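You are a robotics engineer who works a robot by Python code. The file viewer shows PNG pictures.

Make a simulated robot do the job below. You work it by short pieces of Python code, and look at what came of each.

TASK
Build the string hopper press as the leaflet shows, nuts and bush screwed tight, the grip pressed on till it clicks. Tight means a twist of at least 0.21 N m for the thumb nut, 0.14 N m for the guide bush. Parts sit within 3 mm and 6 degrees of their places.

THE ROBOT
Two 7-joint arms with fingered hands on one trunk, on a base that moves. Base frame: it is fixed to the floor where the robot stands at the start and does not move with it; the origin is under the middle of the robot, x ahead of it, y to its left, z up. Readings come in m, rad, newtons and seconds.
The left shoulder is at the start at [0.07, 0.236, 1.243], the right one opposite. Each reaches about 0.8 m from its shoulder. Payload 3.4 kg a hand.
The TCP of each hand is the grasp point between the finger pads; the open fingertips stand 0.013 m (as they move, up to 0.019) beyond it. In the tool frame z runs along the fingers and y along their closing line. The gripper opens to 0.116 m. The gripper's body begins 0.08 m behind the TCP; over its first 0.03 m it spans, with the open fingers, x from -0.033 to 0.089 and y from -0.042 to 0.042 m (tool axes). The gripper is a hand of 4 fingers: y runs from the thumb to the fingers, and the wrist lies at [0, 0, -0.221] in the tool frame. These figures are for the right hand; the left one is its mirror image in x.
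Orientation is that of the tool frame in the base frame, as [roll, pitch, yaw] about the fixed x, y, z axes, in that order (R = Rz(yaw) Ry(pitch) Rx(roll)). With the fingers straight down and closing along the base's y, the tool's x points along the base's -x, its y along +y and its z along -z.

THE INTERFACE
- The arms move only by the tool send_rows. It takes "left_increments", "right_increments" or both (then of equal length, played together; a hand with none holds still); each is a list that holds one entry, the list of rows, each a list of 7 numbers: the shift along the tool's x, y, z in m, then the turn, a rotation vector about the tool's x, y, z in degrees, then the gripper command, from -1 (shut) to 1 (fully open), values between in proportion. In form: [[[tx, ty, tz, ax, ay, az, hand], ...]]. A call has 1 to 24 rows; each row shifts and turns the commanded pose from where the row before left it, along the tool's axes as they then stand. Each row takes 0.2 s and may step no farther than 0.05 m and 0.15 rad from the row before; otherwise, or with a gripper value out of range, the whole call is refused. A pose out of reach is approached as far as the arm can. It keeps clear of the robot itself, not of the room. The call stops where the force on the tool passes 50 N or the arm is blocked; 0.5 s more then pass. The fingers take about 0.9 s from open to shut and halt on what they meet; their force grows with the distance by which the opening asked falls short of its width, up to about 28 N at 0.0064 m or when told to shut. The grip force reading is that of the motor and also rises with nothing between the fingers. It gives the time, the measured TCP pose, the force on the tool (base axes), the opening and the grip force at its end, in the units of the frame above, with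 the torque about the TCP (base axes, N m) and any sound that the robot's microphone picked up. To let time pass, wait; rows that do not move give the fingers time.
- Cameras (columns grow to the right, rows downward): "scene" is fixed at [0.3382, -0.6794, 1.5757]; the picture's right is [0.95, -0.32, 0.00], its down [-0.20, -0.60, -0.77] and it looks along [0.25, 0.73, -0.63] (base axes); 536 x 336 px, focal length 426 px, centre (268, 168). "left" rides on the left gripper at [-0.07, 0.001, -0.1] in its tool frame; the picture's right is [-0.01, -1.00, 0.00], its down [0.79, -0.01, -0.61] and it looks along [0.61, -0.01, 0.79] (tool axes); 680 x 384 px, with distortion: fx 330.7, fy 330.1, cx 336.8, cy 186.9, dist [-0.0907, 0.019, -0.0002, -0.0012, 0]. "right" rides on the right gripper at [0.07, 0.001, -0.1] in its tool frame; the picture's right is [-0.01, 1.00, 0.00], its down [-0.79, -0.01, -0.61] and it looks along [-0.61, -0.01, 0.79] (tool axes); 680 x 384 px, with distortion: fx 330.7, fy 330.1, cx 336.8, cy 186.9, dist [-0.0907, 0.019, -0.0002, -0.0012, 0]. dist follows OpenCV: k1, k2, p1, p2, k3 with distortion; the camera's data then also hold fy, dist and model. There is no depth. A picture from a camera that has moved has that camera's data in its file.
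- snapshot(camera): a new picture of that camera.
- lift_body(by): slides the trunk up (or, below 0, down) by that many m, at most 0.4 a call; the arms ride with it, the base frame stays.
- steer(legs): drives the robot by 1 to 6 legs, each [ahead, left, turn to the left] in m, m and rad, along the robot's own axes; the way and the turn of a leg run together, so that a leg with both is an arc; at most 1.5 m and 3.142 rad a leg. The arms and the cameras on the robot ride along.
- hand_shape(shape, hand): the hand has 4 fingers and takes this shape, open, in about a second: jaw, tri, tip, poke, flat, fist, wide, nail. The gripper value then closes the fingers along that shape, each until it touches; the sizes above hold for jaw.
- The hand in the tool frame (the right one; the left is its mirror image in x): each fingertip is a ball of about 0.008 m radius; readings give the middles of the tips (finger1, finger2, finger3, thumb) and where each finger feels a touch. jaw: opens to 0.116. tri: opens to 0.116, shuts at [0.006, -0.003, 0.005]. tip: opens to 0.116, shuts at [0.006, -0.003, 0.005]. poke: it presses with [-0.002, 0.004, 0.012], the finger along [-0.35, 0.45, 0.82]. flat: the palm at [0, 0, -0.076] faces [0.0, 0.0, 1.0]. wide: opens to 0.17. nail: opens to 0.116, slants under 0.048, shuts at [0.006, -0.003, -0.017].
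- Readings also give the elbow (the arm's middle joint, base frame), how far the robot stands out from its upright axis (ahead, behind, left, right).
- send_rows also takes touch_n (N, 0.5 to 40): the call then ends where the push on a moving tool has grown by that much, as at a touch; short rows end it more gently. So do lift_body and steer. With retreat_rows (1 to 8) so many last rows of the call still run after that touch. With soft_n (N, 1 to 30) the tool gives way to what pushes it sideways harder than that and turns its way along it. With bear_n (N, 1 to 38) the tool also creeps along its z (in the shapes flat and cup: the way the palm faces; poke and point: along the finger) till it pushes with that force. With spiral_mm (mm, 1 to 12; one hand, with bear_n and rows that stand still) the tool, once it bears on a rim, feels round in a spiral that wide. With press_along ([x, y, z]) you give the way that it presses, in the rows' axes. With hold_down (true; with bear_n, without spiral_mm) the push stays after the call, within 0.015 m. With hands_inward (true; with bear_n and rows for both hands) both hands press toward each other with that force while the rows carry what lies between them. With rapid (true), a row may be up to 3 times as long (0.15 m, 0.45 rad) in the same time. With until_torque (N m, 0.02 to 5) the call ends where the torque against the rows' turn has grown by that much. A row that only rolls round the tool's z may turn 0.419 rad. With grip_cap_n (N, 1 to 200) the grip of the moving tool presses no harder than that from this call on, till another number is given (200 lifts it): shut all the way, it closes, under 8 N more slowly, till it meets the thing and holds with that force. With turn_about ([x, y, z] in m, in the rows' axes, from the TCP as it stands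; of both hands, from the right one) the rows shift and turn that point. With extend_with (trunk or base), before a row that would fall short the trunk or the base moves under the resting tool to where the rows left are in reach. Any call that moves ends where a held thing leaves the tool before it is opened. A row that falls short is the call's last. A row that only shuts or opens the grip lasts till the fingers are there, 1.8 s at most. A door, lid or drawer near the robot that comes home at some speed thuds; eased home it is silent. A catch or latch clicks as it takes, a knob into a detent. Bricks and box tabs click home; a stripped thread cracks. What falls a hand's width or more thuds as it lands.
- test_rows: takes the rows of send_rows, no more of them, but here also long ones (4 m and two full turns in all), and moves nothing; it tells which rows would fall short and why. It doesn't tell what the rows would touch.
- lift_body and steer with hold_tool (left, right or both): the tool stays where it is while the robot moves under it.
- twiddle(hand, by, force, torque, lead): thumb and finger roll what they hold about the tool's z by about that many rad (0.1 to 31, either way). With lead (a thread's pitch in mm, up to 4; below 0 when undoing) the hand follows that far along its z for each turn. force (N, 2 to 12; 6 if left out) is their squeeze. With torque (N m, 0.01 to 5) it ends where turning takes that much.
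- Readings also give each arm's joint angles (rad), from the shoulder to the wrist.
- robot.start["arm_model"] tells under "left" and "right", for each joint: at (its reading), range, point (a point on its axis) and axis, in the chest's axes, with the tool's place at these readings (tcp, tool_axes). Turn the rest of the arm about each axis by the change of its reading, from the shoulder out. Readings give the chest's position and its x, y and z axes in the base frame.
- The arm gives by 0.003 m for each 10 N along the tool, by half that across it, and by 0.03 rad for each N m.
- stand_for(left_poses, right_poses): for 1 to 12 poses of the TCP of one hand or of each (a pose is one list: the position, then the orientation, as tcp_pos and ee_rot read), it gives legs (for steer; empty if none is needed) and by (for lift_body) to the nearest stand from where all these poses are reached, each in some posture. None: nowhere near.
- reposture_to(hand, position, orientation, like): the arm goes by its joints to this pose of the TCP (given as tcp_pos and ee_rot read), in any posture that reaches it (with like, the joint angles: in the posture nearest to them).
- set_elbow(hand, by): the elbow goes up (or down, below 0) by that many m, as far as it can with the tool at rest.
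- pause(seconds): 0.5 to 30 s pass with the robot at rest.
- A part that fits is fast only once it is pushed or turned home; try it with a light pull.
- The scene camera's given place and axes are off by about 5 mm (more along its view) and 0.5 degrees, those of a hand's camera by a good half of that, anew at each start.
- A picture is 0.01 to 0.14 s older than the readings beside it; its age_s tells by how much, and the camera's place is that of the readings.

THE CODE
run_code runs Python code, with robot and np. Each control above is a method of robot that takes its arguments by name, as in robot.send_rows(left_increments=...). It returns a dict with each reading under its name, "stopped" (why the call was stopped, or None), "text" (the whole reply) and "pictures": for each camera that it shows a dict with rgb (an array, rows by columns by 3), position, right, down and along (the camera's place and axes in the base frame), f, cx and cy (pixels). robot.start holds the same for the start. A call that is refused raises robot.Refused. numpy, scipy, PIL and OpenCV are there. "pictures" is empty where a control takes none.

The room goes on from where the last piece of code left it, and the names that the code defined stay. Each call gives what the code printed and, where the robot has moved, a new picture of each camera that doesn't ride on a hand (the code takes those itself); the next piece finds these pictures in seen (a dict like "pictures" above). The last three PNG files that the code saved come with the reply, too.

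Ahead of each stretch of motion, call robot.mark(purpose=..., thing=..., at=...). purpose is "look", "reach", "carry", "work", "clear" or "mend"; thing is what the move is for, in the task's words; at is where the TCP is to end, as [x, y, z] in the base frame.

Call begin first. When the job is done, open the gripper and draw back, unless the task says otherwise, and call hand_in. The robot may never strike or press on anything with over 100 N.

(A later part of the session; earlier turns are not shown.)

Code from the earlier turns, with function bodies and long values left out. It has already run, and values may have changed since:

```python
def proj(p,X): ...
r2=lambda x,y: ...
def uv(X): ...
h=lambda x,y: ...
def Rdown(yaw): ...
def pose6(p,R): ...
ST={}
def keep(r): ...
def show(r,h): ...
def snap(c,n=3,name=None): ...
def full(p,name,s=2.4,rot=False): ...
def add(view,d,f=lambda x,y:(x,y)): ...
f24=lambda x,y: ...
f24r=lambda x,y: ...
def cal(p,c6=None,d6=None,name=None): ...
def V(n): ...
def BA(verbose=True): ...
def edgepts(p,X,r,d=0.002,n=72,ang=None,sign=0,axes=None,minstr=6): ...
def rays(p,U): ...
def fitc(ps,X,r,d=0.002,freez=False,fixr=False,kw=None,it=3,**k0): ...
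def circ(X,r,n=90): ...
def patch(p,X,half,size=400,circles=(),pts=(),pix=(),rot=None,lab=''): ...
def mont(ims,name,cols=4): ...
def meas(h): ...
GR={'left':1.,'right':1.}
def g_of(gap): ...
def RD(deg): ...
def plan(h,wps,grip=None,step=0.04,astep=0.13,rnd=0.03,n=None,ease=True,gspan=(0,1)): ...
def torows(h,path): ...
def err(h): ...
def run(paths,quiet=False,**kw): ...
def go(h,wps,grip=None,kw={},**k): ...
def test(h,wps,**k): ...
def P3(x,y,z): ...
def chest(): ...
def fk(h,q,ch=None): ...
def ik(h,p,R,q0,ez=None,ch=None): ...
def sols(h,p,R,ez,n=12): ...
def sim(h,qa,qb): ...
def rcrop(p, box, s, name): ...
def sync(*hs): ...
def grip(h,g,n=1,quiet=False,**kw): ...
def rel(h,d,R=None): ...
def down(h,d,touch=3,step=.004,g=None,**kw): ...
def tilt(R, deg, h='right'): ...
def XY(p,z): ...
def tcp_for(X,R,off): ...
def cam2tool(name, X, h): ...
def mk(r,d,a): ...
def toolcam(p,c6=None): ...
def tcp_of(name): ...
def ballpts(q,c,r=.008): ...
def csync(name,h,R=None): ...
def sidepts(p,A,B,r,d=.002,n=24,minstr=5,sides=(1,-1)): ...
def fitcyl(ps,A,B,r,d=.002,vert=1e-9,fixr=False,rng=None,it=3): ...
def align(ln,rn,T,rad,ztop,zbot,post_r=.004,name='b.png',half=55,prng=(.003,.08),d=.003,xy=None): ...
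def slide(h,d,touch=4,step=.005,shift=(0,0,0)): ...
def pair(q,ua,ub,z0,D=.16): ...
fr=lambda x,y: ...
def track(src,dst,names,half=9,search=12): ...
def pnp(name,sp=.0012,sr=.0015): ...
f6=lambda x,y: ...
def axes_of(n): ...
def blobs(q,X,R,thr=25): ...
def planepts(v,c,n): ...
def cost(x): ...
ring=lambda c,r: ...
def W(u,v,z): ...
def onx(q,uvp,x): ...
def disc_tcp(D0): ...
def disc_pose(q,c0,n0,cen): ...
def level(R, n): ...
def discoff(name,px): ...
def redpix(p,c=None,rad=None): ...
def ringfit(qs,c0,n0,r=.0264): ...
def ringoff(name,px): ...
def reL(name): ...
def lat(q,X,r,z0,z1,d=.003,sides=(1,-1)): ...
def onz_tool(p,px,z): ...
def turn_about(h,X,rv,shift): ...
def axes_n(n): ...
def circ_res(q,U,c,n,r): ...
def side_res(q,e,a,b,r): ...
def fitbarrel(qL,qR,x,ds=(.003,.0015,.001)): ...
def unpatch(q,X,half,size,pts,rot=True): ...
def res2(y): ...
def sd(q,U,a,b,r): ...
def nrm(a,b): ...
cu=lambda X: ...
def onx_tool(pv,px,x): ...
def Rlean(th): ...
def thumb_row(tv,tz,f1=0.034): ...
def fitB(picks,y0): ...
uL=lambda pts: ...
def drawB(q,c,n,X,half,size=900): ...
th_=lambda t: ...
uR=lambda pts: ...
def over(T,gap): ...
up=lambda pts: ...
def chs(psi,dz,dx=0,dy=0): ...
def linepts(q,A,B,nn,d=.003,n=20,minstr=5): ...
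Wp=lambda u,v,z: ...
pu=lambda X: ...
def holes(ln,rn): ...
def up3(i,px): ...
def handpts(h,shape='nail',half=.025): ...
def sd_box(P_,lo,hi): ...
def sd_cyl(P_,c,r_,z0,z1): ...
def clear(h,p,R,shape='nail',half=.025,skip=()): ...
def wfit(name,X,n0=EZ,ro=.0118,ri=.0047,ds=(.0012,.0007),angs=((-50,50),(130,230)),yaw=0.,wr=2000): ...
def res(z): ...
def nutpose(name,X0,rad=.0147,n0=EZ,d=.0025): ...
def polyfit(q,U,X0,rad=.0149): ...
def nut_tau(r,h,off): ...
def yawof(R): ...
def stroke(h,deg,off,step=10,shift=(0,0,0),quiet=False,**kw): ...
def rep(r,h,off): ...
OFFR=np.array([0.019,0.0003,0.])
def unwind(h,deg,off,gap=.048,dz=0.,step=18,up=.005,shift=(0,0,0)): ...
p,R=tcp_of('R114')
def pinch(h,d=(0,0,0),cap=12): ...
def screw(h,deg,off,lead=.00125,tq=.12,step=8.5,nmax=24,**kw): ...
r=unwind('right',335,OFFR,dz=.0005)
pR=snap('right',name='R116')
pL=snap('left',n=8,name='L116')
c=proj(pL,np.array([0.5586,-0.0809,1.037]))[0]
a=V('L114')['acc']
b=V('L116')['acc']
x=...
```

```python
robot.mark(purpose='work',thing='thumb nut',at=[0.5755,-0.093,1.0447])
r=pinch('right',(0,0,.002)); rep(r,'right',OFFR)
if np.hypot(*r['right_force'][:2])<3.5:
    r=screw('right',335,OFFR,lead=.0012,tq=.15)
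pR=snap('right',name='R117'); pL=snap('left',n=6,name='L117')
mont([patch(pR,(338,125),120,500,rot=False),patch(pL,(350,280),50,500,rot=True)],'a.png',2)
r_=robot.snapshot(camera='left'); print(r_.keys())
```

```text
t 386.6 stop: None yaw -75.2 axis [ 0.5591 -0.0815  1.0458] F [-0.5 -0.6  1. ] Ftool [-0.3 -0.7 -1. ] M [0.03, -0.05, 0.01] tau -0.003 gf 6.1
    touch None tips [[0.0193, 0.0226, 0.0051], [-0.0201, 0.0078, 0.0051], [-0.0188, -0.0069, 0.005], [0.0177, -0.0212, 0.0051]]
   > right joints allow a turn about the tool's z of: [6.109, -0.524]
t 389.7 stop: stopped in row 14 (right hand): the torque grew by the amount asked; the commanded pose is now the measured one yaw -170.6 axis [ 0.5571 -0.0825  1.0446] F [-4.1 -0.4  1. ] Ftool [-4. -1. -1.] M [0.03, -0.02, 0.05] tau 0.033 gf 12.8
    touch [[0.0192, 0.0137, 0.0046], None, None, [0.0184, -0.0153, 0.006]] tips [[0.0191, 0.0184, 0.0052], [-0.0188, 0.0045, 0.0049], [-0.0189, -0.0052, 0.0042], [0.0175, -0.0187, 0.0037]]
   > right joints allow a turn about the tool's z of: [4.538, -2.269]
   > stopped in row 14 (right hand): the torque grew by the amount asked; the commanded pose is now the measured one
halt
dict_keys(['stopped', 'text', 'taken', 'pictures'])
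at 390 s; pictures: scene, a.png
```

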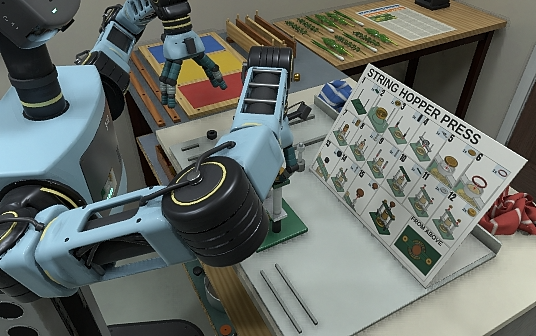

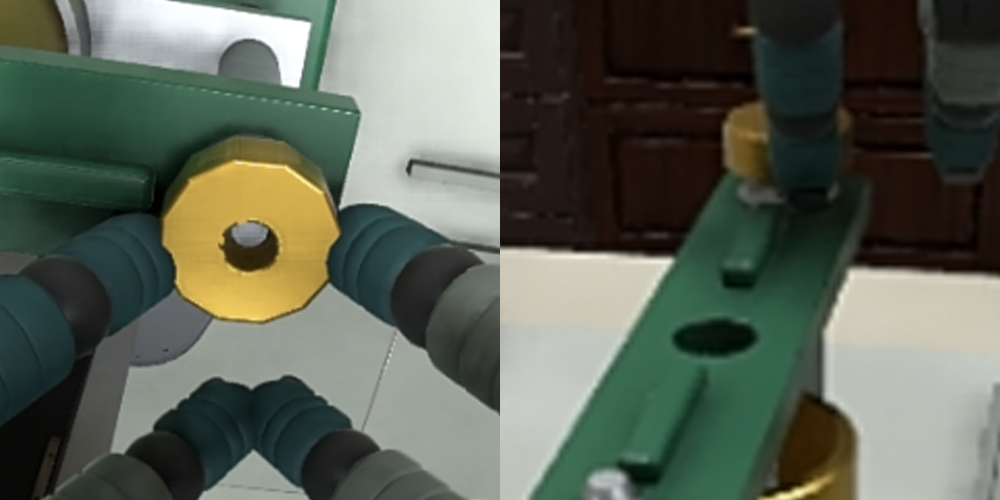

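```python
pL=snap('left',n=10,name='L117'); pR=snap('right',n=6,name='R117')
def bright(im,g=1.8): return np.clip(255*(im/255.)**(1/g),0,255).astype(np.uint8)
c=proj(pL,np.array([0.5586,-0.0809,1.035]))[0]
p,R=meas('right'); tips=[p+R@np.array(t) for t in ST['right_fingertips']]
print(np.round(tips,4)); p2,R2=tcp_of('R117'); print(p2)
mont([bright(patch(V('L116'),c,25,600,rot=True)),bright(patch(pL,c,25,600,rot=True,pts=tips)),bright(patch(V('R111'),(300,120),50,600,rot=False)),bright(patch(pR,(300,120),50,600,rot=False))],'a.png',2)
```

```text
[[ 0.563  -0.0996  1.0394]
 [ 0.5227 -0.0988  1.0401]
 [ 0.5194 -0.0897  1.0408]
 [ 0.5494 -0.065   1.0409]]
[ 0.5379 -0.0878  1.044 ]
at 390 s; pictures: a.png
```

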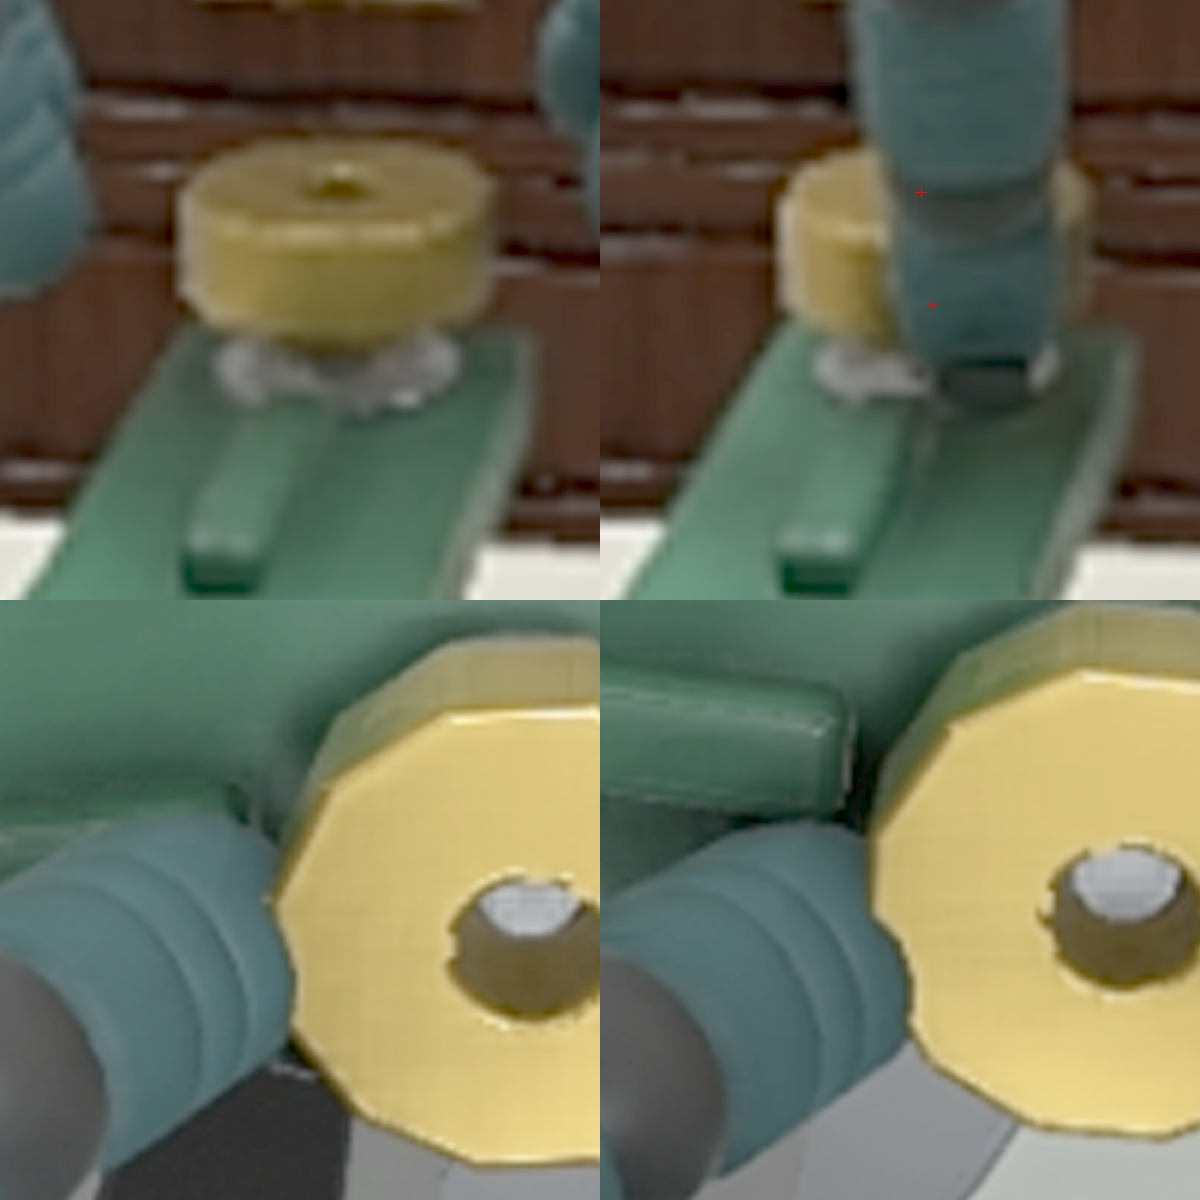

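```python
def wrench(h,off,n=5):
    Fs=[];Ms=[];Ts=[]
    for i in range(n):
        r=robot.pause(seconds=.5); keep(r); Fs.append(r.get(h+'_mean force',r[h+'_force'])); Ms.append(r[h+'_moment'])
    F=np.mean(Fs,0); M=np.mean(Ms,0); p,R=meas(h); tau=(M-np.cross(R@np.array(off),F))[2]
    print('F',F.round(2),'Ftool',(R.T@F).round(2),'M',M.round(3),'Mz',[m[2] for m in Ms],'tau %.3f'%tau); return F,M,tau
robot.mark(purpose='work',thing='thumb nut',at=[0.539,-0.083,1.0446])
rows=[[-.0004,0,0,0,0,5,-1],[-.0003,0,0,0,0,5,-1],[0,0,0,0,0,5,-1],[0,0,0,0,0,5,-1]]
r=robot.send_rows(right_increments=[rows],turn_about=list(OFFR),until_torque=.25); keep(r); sync('right'); rep(r,'right',OFFR)
pR=snap('right',name='R118'); pL=snap('left',n=6,name='L118')
mont([patch(V('R117'),(338,125),80,500,rot=False),patch(pR,(338,125),80,500,rot=False),patch(V('L117'),(350,260),70,500,rot=True),patch(pL,(350,260),70,500,rot=True)],'a.png',2)
```

```text
t 390.9 stop: stopped in row 4 (right hand): the torque grew by the amount asked; the commanded pose is now the measured one yaw -179.3 axis [ 0.5533 -0.0852  1.0442] F [-7.4 -0.6  1.3] Ftool [-7.4 -0.7 -1.2] M [-0.01, 0.05, 0.02] tau 0.008 gf 12.0
    touch [[0.0215, 0.0141, 0.0037], None, None, [0.0196, -0.0137, 0.0049]] tips [[0.0191, 0.0184, 0.0042], [-0.0188, 0.0045, 0.0049], [-0.0189, -0.0052, 0.0042], [0.0175, -0.0187, 0.0037]]
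   > right joints allow a turn about the tool's z of: [4.363, -2.443]
   > stopped in row 4 (right hand): the torque grew by the amount asked; the commanded pose is now the measured one
at 391 s; pictures: scene, a.png
```

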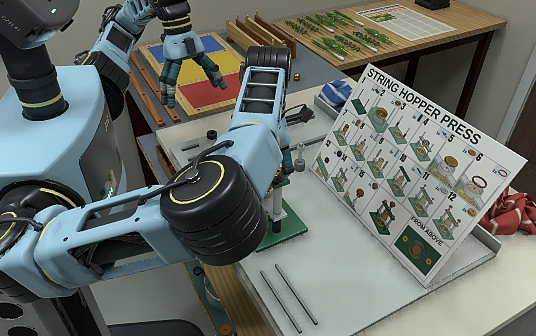

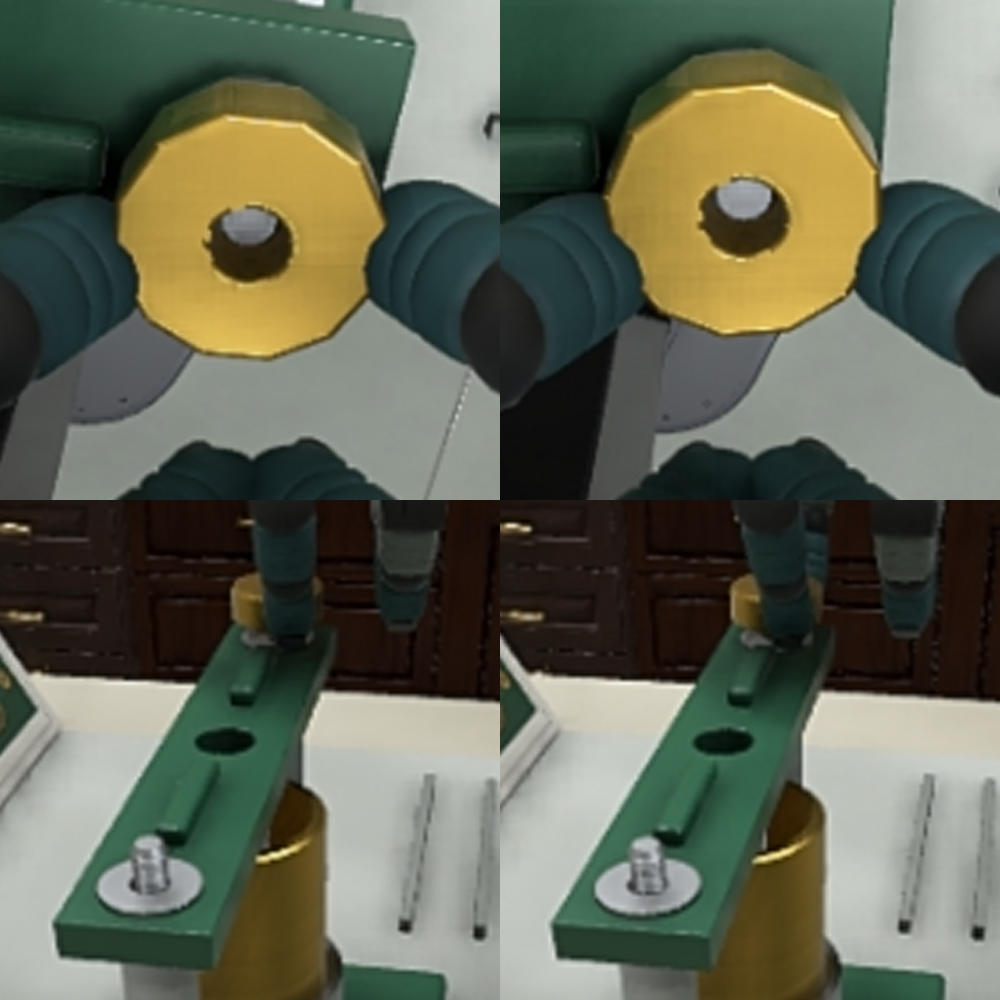

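```python
robot.mark(purpose='mend',thing='thumb nut',at=[0.5397,-0.0845,1.0465])
g=g_of(.040)
rows=[[0,0,0,0,0,0,g],[0,0,-.0022,0,0,0,g],[.0025,-.0003,0,0,0,0,g],[.002,-.0002,0,0,0,0,g]]
r=robot.send_rows(right_increments=[rows]); keep(r); GR['right']=g; sync('right'); rep(r,'right',OFFR)
pR=snap('right',name='R119'); pL=snap('left',n=8,name='L119')
c=proj(pL,np.array([0.5586,-0.0809,1.035]))[0]
mont([patch(V('R116'),(338,125),80,500,rot=False),patch(pR,(338,125),80,500,rot=False),bright(patch(V('L118'),c,25,500,rot=True)),bright(patch(pL,c,25,500,rot=True))],'a.png',2)
```

```text
t 398.4 stop: None yaw -179.1 axis [ 0.5607 -0.0809  1.0468] F [-0.2 -0.3  0.3] Ftool [-0.3  0.3 -0.3] M [0.0, 0.04, 0.01] tau 0.015 gf 0.0
    touch None tips [[0.0186, 0.0279, 0.0051], [-0.0189, 0.0282, 0.0046], [-0.0189, -0.0273, 0.0049], [0.018, -0.0279, 0.0049]]
   > right joints allow a turn about the tool's z of: [4.363, -2.443]
at 398 s; pictures: scene, a.png
```

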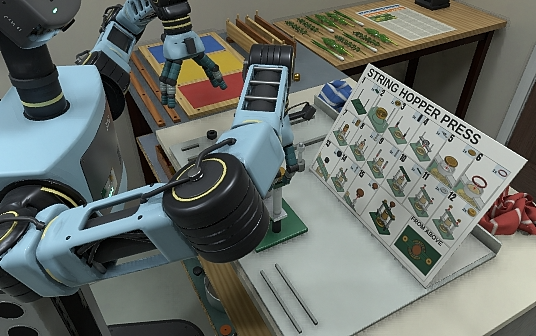

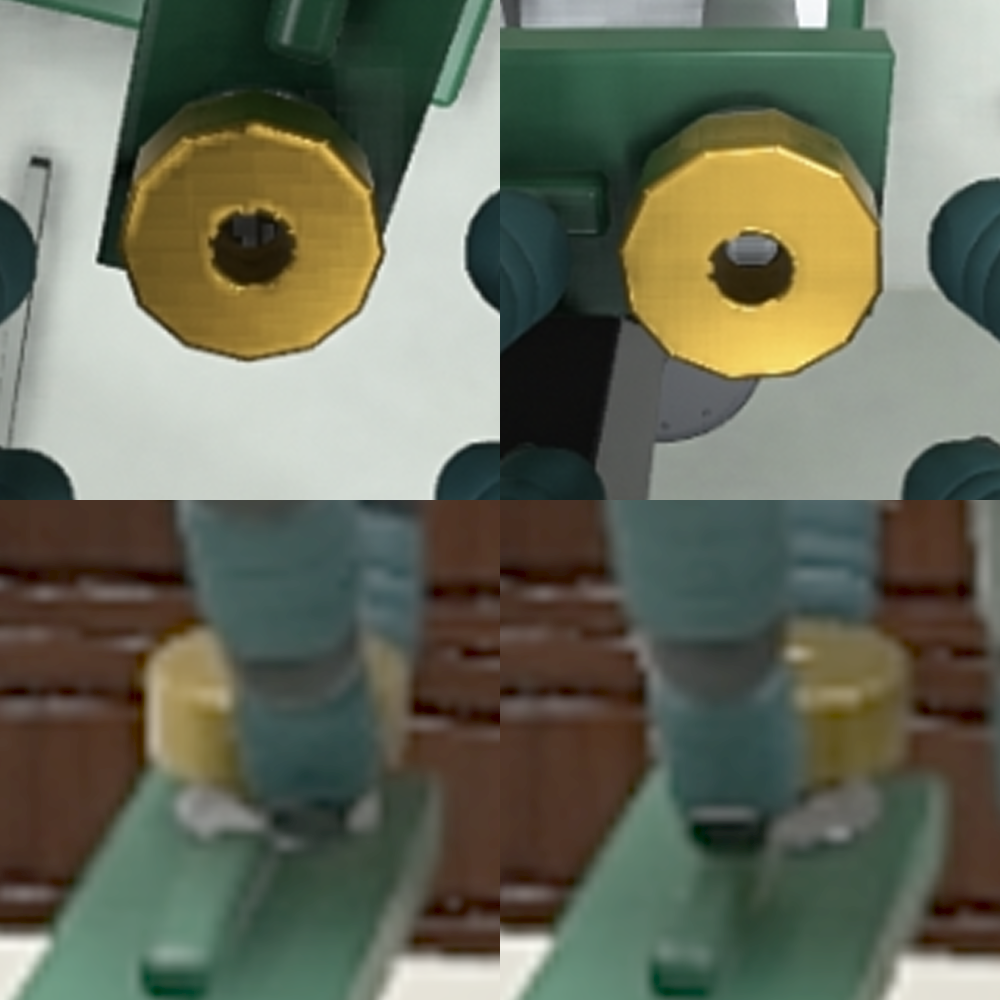

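```python
robot.mark(purpose='work',thing='thumb nut',at=[0.5755,-0.093,1.0465])
r=pinch('right',(-.0015,0,0),cap=10); rep(r,'right',OFFR)
if np.hypot(*r['right_force'][:2])<3.5:
    r=screw('right',228,OFFR,lead=.0005,tq=.15)
pR=snap('right',name='R120'); pL=snap('left',n=6,name='L120')
mont([patch(pR,(338,125),120,500,rot=False),bright(patch(pL,c,25,500,rot=True))],'a.png',2)
```

```text
t 400.1 stop: None yaw -179.1 axis [ 0.5583 -0.0824  1.0467] F [-0.1  0.   0. ] Ftool [-0.1 -0.   0. ] M [0.01, -0.02, 0.0] tau -0.000 gf 0.4
    touch None tips [[0.0193, 0.0221, 0.0051], [-0.0189, 0.008, 0.0047], [-0.019, -0.0105, 0.0036], [0.0175, -0.0225, 0.005]]
   > right joints allow a turn about the tool's z of: [4.363, -2.443]
t 403.6 stop: None yaw 62.8 axis [ 0.5588 -0.0803  1.0453] F [-0.2  0.1  0.6] Ftool [-0.   0.2 -0.6] M [0.03, -0.05, 0.03] tau 0.034 gf 9.9
    touch [[0.0182, 0.0154, 0.0043], None, None, [0.0195, -0.0134, 0.0041]] tips [[0.0182, 0.0199, 0.0033], [-0.0191, 0.0038, 0.0031], [-0.0196, -0.0076, 0.0035], [0.0178, -0.0195, 0.0037]]
   > right joints allow a turn about the tool's z of: [2.269, -4.363]
t 406.6 stop: None yaw -47.1 axis [ 0.5598 -0.0805  1.0459] F [ 0.4  0.6 -0.4] Ftool [0.  0.7 0.4] M [0.01, -0.05, 0.04] tau 0.054 gf 10.4
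    touch [[0.0177, 0.0141, 0.0045], None, None, [0.0188, -0.0142, 0.0038]] tips [[0.0182, 0.0199, 0.0033], [-0.0191, 0.0038, 0.0031], [-0.0196, -0.0076, 0.0035], [0.0178, -0.0195, 0.0037]]
   > right joints allow a turn about the tool's z of: [0.349, -6.283]
at 407 s; pictures: scene, a.png
```

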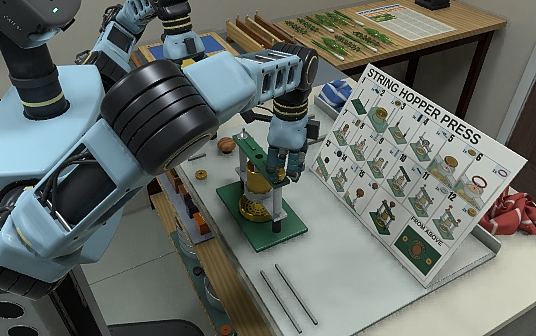

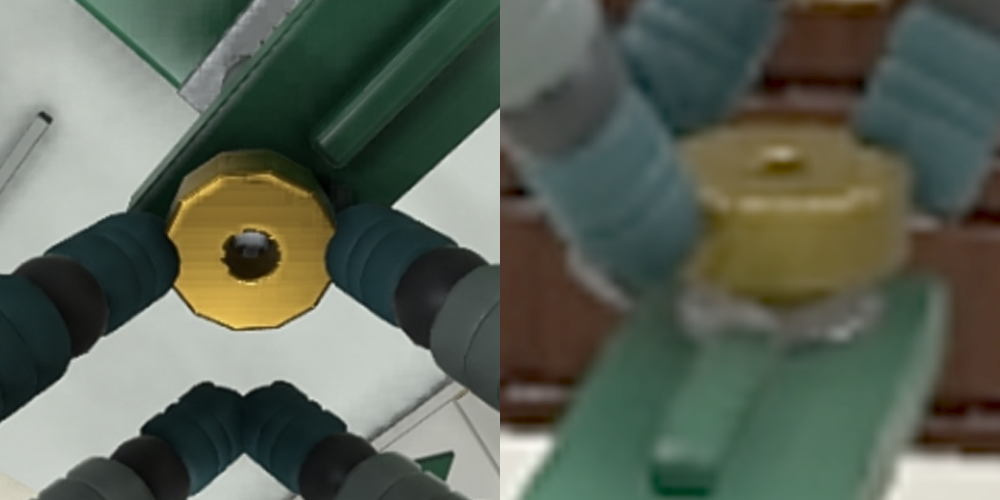

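```python
robot.mark(purpose='work',thing='thumb nut',at=[0.5677,-0.0985,1.046])
r=unwind('right',345,OFFR,dz=0.)
pR=snap('right',name='R121'); pL=snap('left',n=8,name='L121')
mont([patch(V('R116'),(338,125),80,500,rot=False),patch(pR,(338,125),80,500,rot=False),bright(patch(V('L116'),c,25,500,rot=True)),bright(patch(pL,c,25,500,rot=True))],'a.png',2)
a=V('L116')['acc']; b=V('L121')['acc']
for x in (337,342,347):
    ya=(a[288:316,x,0]+a[288:316,x,1])/2-a[288:316,x,2]; yb=(b[288:316,x,0]+b[288:316,x,1])/2-b[288:316,x,2]
    print(x); print(ya.round().astype(int)); print(yb.round().astype(int))
```

```text
t 412.7 stop: None yaw -61.9 axis [ 0.5589 -0.0828  1.047 ] F [0.7 0.5 0.3] Ftool [-0.   0.9 -0.3] M [0.0, -0.01, -0.01] tau 0.006 gf 0.1
    touch None tips [[0.0189, 0.0314, 0.0057], [-0.0192, 0.0326, 0.0047], [-0.0192, -0.0315, 0.0037], [0.0178, -0.0316, 0.0041]]
   > right joints allow a turn about the tool's z of: [6.283, -0.175]
   q [1.819, 0.25, -1.47, 1.518, -1.332, 1.745, -2.733]
337
[ 0  1  4  5  7 12 22 30 36 38 39 40 42 45 50 51 46 42 40 39 38 34 27 19 12  8  4  9]
[ 2  3  5  8 12 21 31 37 39 40 40 42 45 49 51 48 43 41 40 39 36 30 22 16 11  8  6  9]
342
[ 2  3  4  5  8 17 28 36 40 42 43 44 46 49 52 50 44 37 33 38 40 37 28 19 12  9  7  8]
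[ 4  5  7 11 18 28 35 39 41 43 45 46 49 51 50 44 37 35 36 40 38 32 24 17 12  9  7  8]
347
[ 5  5  5  6  7 14 25 38 46 49 51 52 53 56 58 54 47 40 38 37 36 33 26 18 12  8  3  6]
[ 5  5  5  7 13 25 37 44 47 48 50 51 54 57 56 48 42 40 40 39 35 29 21 15 11  6  2  6]
at 413 s; pictures: scene, a.png
```

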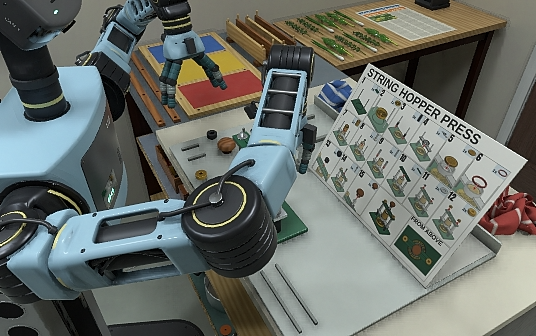

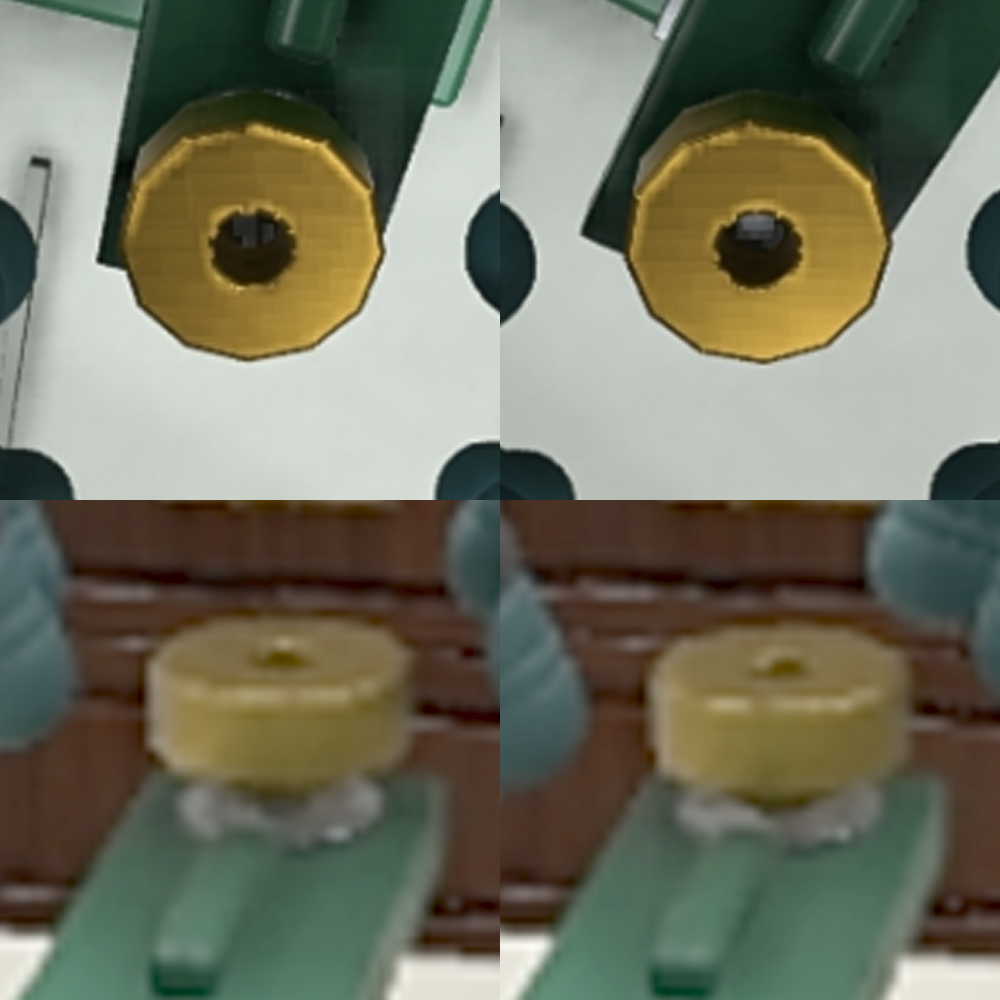

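```python
robot.mark(purpose='work',thing='thumb nut',at=[0.5755,-0.093,1.046])
r=pinch('right',(0,.0005,.0008),cap=10); rep(r,'right',OFFR)
if np.hypot(*r['right_force'][:2])<3.5:
    r=screw('right',350,OFFR,lead=0.,tq=.15)
pR=snap('right',name='R122'); pL=snap('left',n=6,name='L122')
mont([patch(pR,(338,125),120,500,rot=False),bright(patch(pL,c,25,500,rot=True))],'a.png',2)
```

```text
t 414.7 stop: None yaw -61.9 axis [ 0.5591 -0.0803  1.0456] F [0.8 0.  0.1] Ftool [-0.5  0.6 -0.1] M [-0.01, 0.03, 0.01] tau 0.022 gf 0.0
    touch [[0.0203, 0.0147, 0.0046], None, None, None] tips [[0.0194, 0.0232, 0.0046], [-0.0188, 0.0112, 0.005], [-0.0185, -0.0104, 0.0051], [0.0178, -0.0229, 0.0043]]
   > right joints allow a turn about the tool's z of: [6.283, -0.175]
t 419.6 stop: None yaw 123.2 axis [ 0.5596 -0.0831  1.0458] F [-0.6 -0.1  0.6] Ftool [-0.3  0.5 -0.6] M [-0.01, 0.02, 0.04] tau 0.050 gf 4.6
    touch [[0.019, 0.0139, 0.0054], None, None, [0.0172, -0.0139, 0.0047]] tips [[0.0196, 0.0203, 0.0051], [-0.0186, 0.0074, 0.0041], [-0.0189, -0.0065, 0.0037], [0.0179, -0.0203, 0.0035]]
   > right joints allow a turn about the tool's z of: [3.316, -3.316]
t 424.3 stop: None yaw -52.0 axis [ 0.5583 -0.0801  1.0456] F [ 1.1  1.2 -0.4] Ftool [-0.   1.6  0.4] M [0.06, -0.02, 0.02] tau 0.051 gf 6.8
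    touch [[0.0182, 0.0141, 0.0049], None, None, [0.0175, -0.0143, 0.0045]] tips [[0.0196, 0.0203, 0.0051], [-0.019, 0.0058, 0.0044], [-0.0194, -0.0058, 0.004], [0.0174, -0.0194, 0.0039]]
   > right joints allow a turn about the tool's z of: [0.175, -6.283]
at 424 s; pictures: scene, a.png
```

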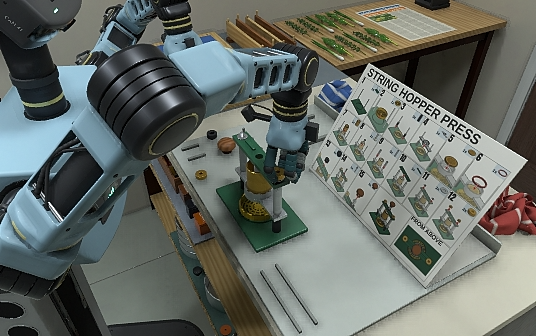

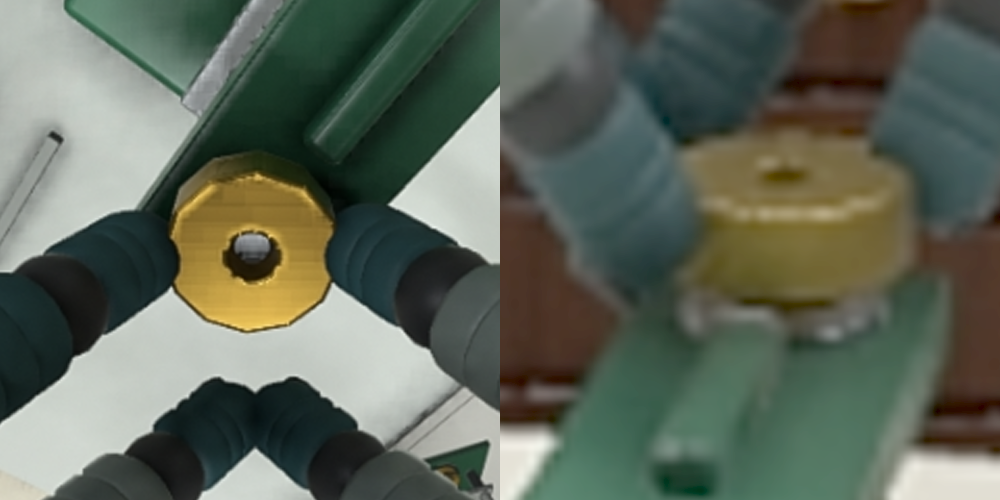

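```python
robot.mark(purpose='work',thing='thumb nut',at=[0.5677,-0.0985,1.0456])
r=unwind('right',350,OFFR,dz=0.)
pR=snap('right',n=6,name='R123'); pL=snap('left',n=10,name='L123')
mont([bright(patch(V('R114'),(339.5,130),22,400,rot=False)),bright(patch(V('R121'),(341,125),22,400,rot=False)),bright(patch(pR,(340,125),22,400,rot=False)),bright(patch(V('L114'),c,22,400,rot=True)),bright(patch(V('L121'),c,22,400,rot=True)),bright(patch(pL,c,22,400,rot=True))],'a.png',3)
a=V('L121')['acc']; b=V('L123')['acc']
for x in (337,342,347):
    ya=(a[286:314,x,0]+a[286:314,x,1])/2-a[286:314,x,2]; yb=(b[286:314,x,0]+b[286:314,x,1])/2-b[286:314,x,2]
    print(x); print(ya.round().astype(int)); print(yb.round().astype(int))
```

```text
t 430.4 stop: None yaw -61.8 axis [ 0.5591 -0.0807  1.0459] F [ 0.6 -0.1  0.5] Ftool [-0.4  0.4 -0.5] M [0.01, 0.03, -0.01] tau -0.002 gf 0.1
    touch None tips [[0.0183, 0.0328, 0.0051], [-0.0195, 0.032, 0.0044], [-0.0192, -0.0322, 0.0047], [0.0178, -0.0319, 0.0037]]
   > right joints allow a turn about the tool's z of: [6.283, -0.175]
   q [1.829, 0.25, -1.491, 1.518, -1.319, 1.728, -2.737]
337
[ 3  2  2  3  5  8 12 21 31 37 39 40 40 42 45 49 51 48 43 41 40 39 36 30 22 16 11  8]
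[ 3  2  2  3  7 11 19 28 35 37 38 39 40 43 49 52 48 43 41 40 39 35 29 21 17 14 11  8]
342
[ 3  3  4  5  7 11 18 28 35 39 41 43 45 46 49 51 50 44 37 35 36 40 38 32 24 17 12  9]
[ 4  3  4  7 11 16 24 31 35 38 39 41 43 44 46 45 41 35 32 27 36 35 30 22 17 14 11  9]
347
[ 5  5  5  5  5  7 13 25 37 44 47 48 50 51 54 57 56 48 42 40 40 39 35 29 21 15 11  6]
[ 5  5  5  5  6  9 19 30 38 42 44 45 47 50 55 56 50 43 40 40 39 36 29 20 15 13 10  6]
at 430 s; pictures: scene, a.png
```

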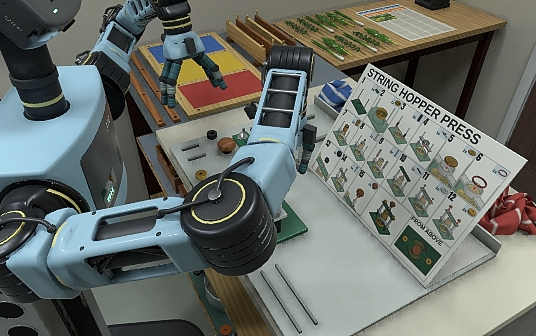

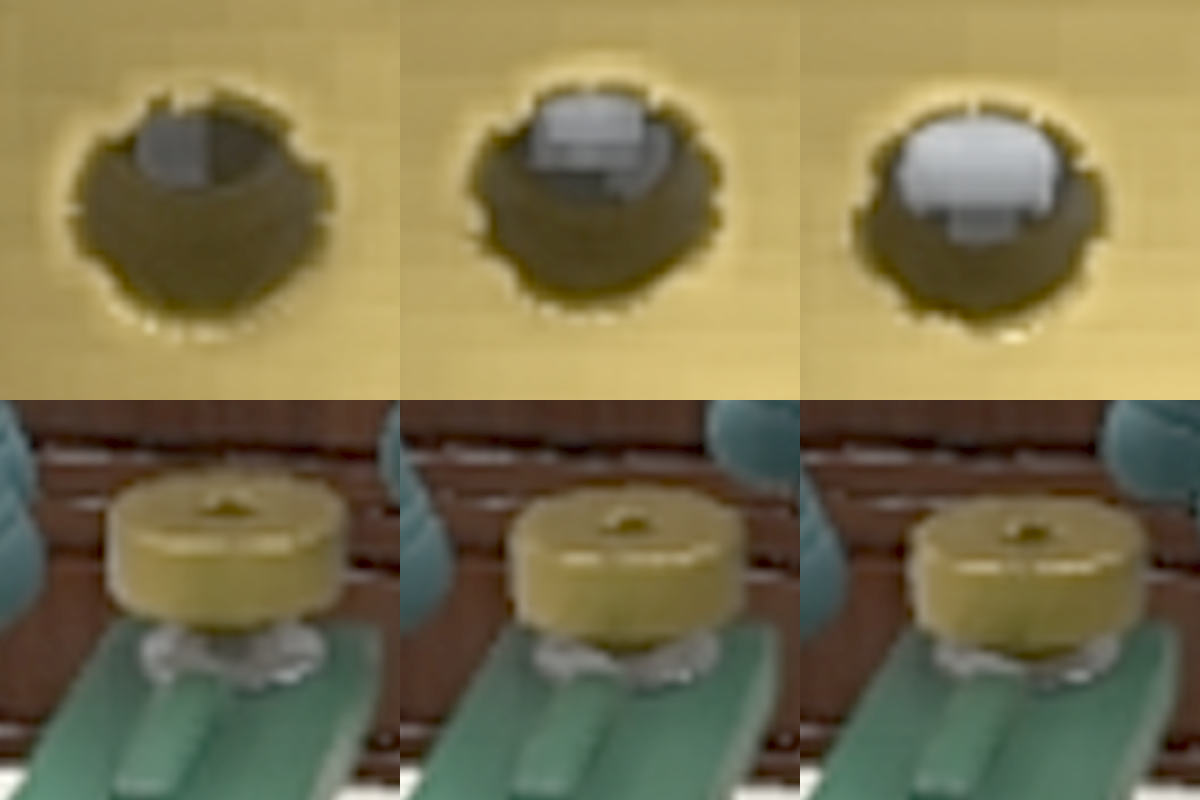

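```python
robot.mark(purpose='work',thing='thumb nut',at=[0.5755,-0.093,1.0455])
r=pinch('right',(0,0,.0003),cap=14); rep(r,'right',OFFR)
if np.hypot(*r['right_force'][:2])<3.5:
    r=screw('right',350,OFFR,lead=0.,tq=.15)
pR=snap('right',name='R124'); pL=snap('left',n=6,name='L124')
mont([patch(pR,(338,125),120,500,rot=False),bright(patch(pL,c,25,500,rot=True))],'a.png',2)
```

```text
t 432.4 stop: None yaw -61.8 axis [ 0.5586 -0.0812  1.0456] F [-0.2 -0.5 -0.3] Ftool [-0.3 -0.5  0.3] M [-0.02, 0.03, 0.03] tau 0.021 gf 0.1
    touch [None, None, None, [0.0198, -0.0137, 0.0044]] tips [[0.0195, 0.0255, 0.0049], [-0.0187, 0.0089, 0.0051], [-0.019, -0.0084, 0.0047], [0.018, -0.0214, 0.0046]]
   > right joints allow a turn about the tool's z of: [6.283, -0.175]
t 435.8 stop: stopped in row 15 (right hand): the torque grew by the amount asked; the commanded pose is now the measured one yaw -166.5 axis [ 0.5569 -0.082   1.0444] F [-3.3  2.4 -0.8] Ftool [-2.1 -3.5  0.9] M [0.03, -0.01, 0.03] tau -0.036 gf 14.0
    touch [[0.0177, 0.0152, 0.0044], None, None, [0.0183, -0.0128, 0.0047]] tips [[0.0187, 0.0202, 0.004], [-0.0191, 0.006, 0.0026], [-0.0192, -0.005, 0.0042], [0.018, -0.0175, 0.0035]]
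   > right joints allow a turn about the tool's z of: [4.538, -2.094]
   > stopped in row 15 (right hand): the torque grew by the amount asked; the commanded pose is now the measured one
halt
at 436 s; pictures: scene, a.png
```

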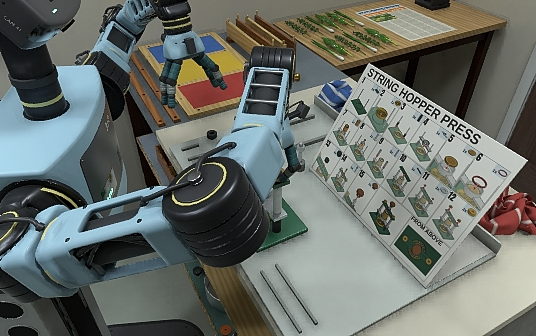

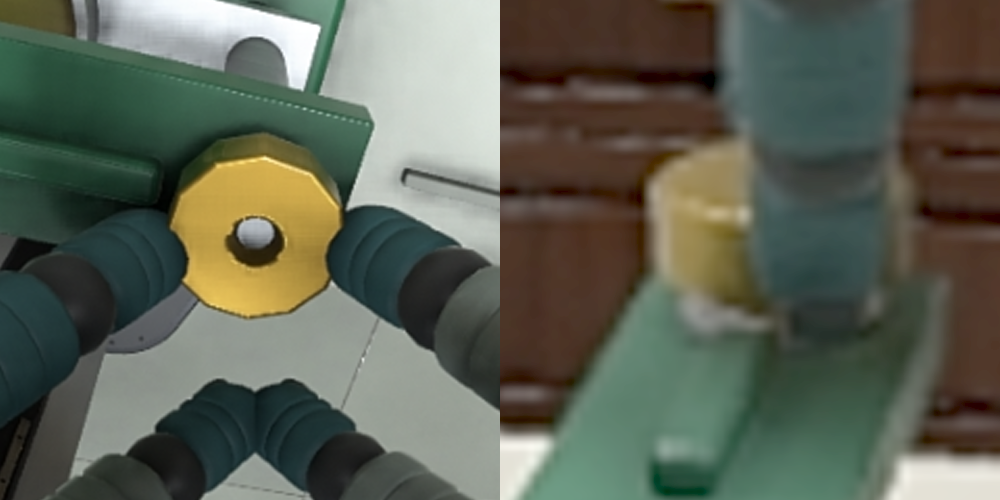

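```python
robot.mark(purpose='work',thing='thumb nut',at=[0.5677,-0.0985,1.044])
r=unwind('right',106,OFFR,dz=0.,gap=.042,up=0.,step=18)
pR=snap('right',n=6,name='R125'); pL=snap('left',n=10,name='L125')
def nutfit(name,h,off,z=0.002):
    p,R=tcp_of(name); return p,R
mont([patch(V('R123'),(338,125),80,500,rot=False),patch(pR,(338,125),80,500,rot=False),bright(patch(V('L123'),c,25,500,rot=True)),bright(patch(pL,c,25,500,rot=True))],'a.png',2)
```

```text
t 439.1 stop: None yaw -60.0 axis [ 0.5579 -0.0816  1.0453] F [ 0.   0.3 -0.1] Ftool [0.2 0.2 0.1] M [-0.02, 0.03, 0.0] tau 0.004 gf 0.1
    touch None tips [[0.0197, 0.0285, 0.0039], [-0.0193, 0.0277, 0.0041], [-0.0193, -0.0292, 0.0042], [0.018, -0.0292, 0.004]]
   > right joints allow a turn about the tool's z of: [6.283, -0.175]
   q [1.813, 0.25, -1.473, 1.517, -1.328, 1.744, -2.768]
at 439 s; pictures: scene, a.png
```

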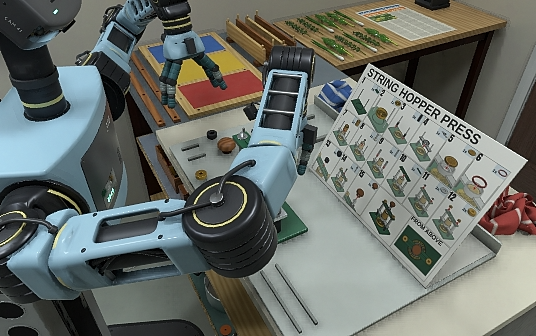

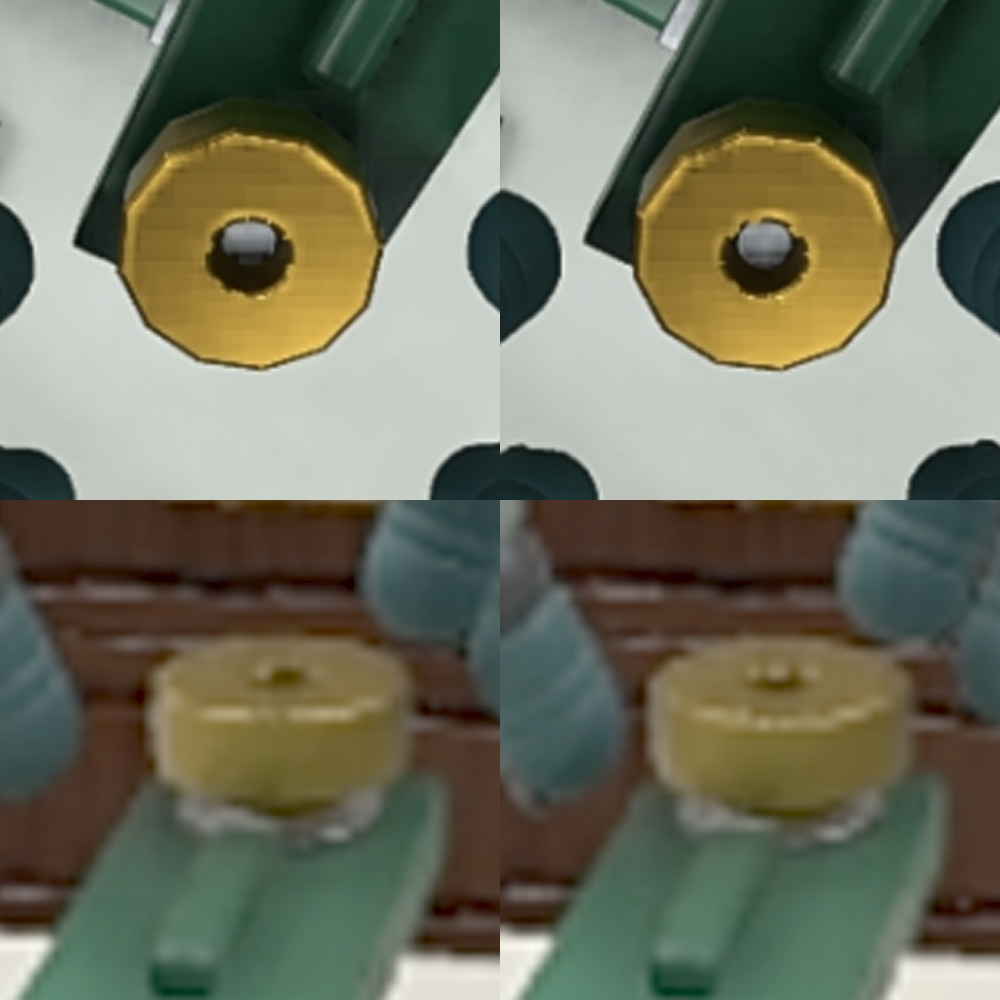

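```python
def pinch(h,d=(0,0,0),cap=12,n=4):
    rows=[[*map(float,d),0,0,0,g_of(.032)]]+[[0,0,0,0,0,0,-1]]*n
    r=robot.send_rows(**{h+'_increments':[rows]},grip_cap_n=cap); keep(r); GR[h]=-1; sync(h); return r
robot.mark(purpose='work',thing='thumb nut',at=[0.541,-0.092,1.0435])
r=pinch('right',(0,.0015,.0018),cap=16); rep(r,'right',OFFR)
if np.hypot(*r['right_force'][:2])<3.5:
    r=screw('right',93,OFFR,lead=0.001,tq=.18,step=6)
pR=snap('right',name='R126'); pL=snap('left',n=6,name='L126')
mont([patch(pR,(338,125),120,500,rot=False),bright(patch(pL,c,25,500,rot=True))],'a.png',2)
```

```text
t 441.3 stop: None yaw -60.0 axis [ 0.5586 -0.0806  1.043 ] F [-0.2 -0.3  0.8] Ftool [-0.1 -0.4 -0.8] M [0.01, -0.03, 0.0] tau -0.007 gf 0.1
    touch None tips [[0.0189, 0.0234, 0.0037], [-0.019, 0.0089, 0.0032], [-0.0186, -0.0129, 0.0042], [0.0183, -0.0235, 0.0048]]
   > right joints allow a turn about the tool's z of: [6.283, -0.175]
t 445.1 stop: None yaw -153.3 axis [ 0.5594 -0.0805  1.0426] F [ 1.4 -2.2 -0.2] Ftool [-0.2  2.6  0.2] M [0.0, -0.03, -0.06] tau -0.011 gf 16.2
    touch [[0.0179, 0.0157, 0.004], None, None, [0.0189, -0.0127, 0.004]] tips [[0.0186, 0.0201, 0.0037], [-0.0188, 0.0043, 0.0047], [-0.0191, -0.0061, 0.0038], [0.0183, -0.0184, 0.0037]]
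   > right joints allow a turn about the tool's z of: [4.712, -1.92]
at 445 s; pictures: scene, a.png
```

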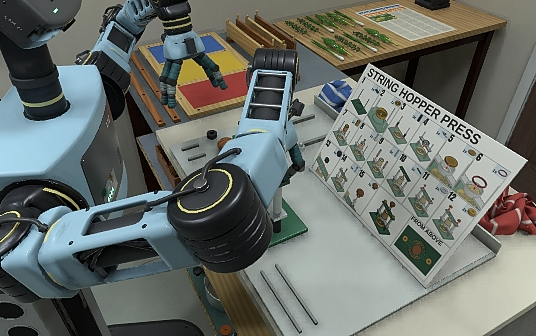

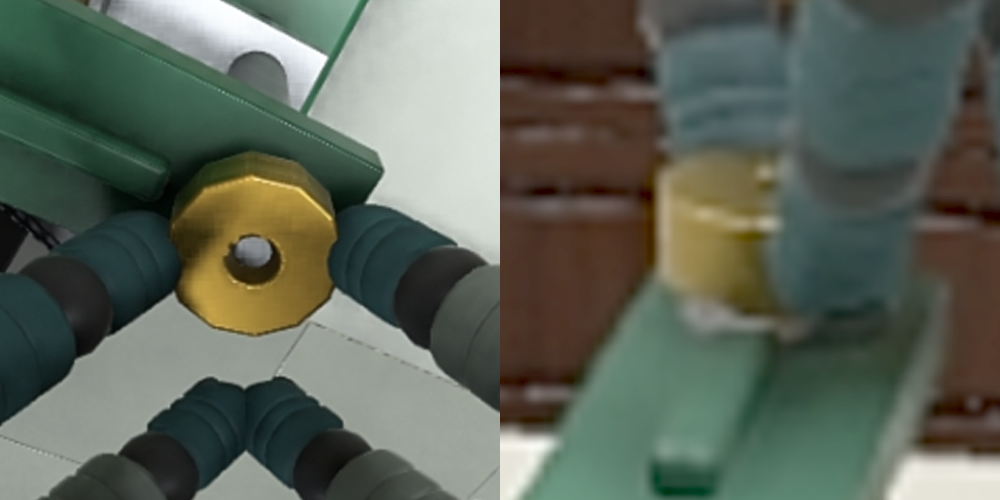

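```python
def pinch(h,d=(0,0,0),cap=12,n=7):
    rows=[[*map(float,d),0,0,0,g_of(.026)]]+[[0,0,0,0,0,0,-1]]*n
    r=robot.send_rows(**{h+'_increments':[rows]},grip_cap_n=cap); keep(r); GR[h]=-1; sync(h); return r
robot.mark(purpose='work',thing='thumb nut',at=[0.541,-0.092,1.0428])
r=unwind('right',96,OFFR,dz=0.,gap=.038,up=0.,step=18)
pR=snap('right',n=4,name='R127'); pL=snap('left',n=8,name='L127')
r=pinch('right',(0,0,0),cap=16); rep(r,'right',OFFR)
if np.hypot(*r['right_force'][:2])<3.5:
    r=screw('right',98,OFFR,lead=0.001,tq=.18,step=6)
pR=snap('right',name='R128'); pL=snap('left',n=6,name='L128')
mont([patch(V('R127'),(338,125),80,500,rot=False),patch(pR,(338,125),80,500,rot=False),bright(patch(V('L127'),c,25,500,rot=True)),bright(patch(pL,c,25,500,rot=True))],'a.png',2)
```

```text
t 448.3 stop: None yaw -57.1 axis [ 0.5583 -0.0817  1.0431] F [0.1 0.7 0. ] Ftool [0.4 0.5 0. ] M [-0.05, -0.01, 0.01] tau 0.020 gf 0.1
    touch None tips [[0.019, 0.0271, 0.0047], [-0.0196, 0.0265, 0.0048], [-0.0192, -0.0271, 0.0045], [0.0185, -0.0268, 0.0042]]
   > right joints allow a turn about the tool's z of: [6.283, -0.175]
   q [1.81, 0.244, -1.473, 1.508, -1.33, 1.74, -2.82]
t 450.9 stop: None yaw -57.3 axis [ 0.5584 -0.0815  1.0428] F [ 0.5 -0.6 -0.2] Ftool [-0.8 -0.   0.2] M [0.03, -0.03, 0.05] tau 0.050 gf 15.6
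    touch [[0.0186, 0.0144, 0.0036], None, None, [0.018, -0.0148, 0.0037]] tips [[0.0193, 0.0189, 0.0034], [-0.0192, 0.0031, 0.004], [-0.0187, -0.0071, 0.0042], [0.0192, -0.018, 0.0042]]
   > right joints allow a turn about the tool's z of: [6.283, -0.175]
t 454.8 stop: None yaw -155.2 axis [ 0.559  -0.0807  1.0417] F [ 1.1 -1.   0.5] Ftool [ 0.3  1.4 -0.5] M [-0.05, 0.01, 0.0] tau 0.027 gf 16.4
    touch [[0.0179, 0.0146, 0.0034], None, None, [0.019, -0.0144, 0.0043]] tips [[0.0193, 0.0189, 0.0034], [-0.0192, 0.0031, 0.004], [-0.0187, -0.0071, 0.0042], [0.019, -0.0192, 0.0036]]
   > right joints allow a turn about the tool's z of: [4.712, -1.92]
at 455 s; pictures: scene, a.png
```

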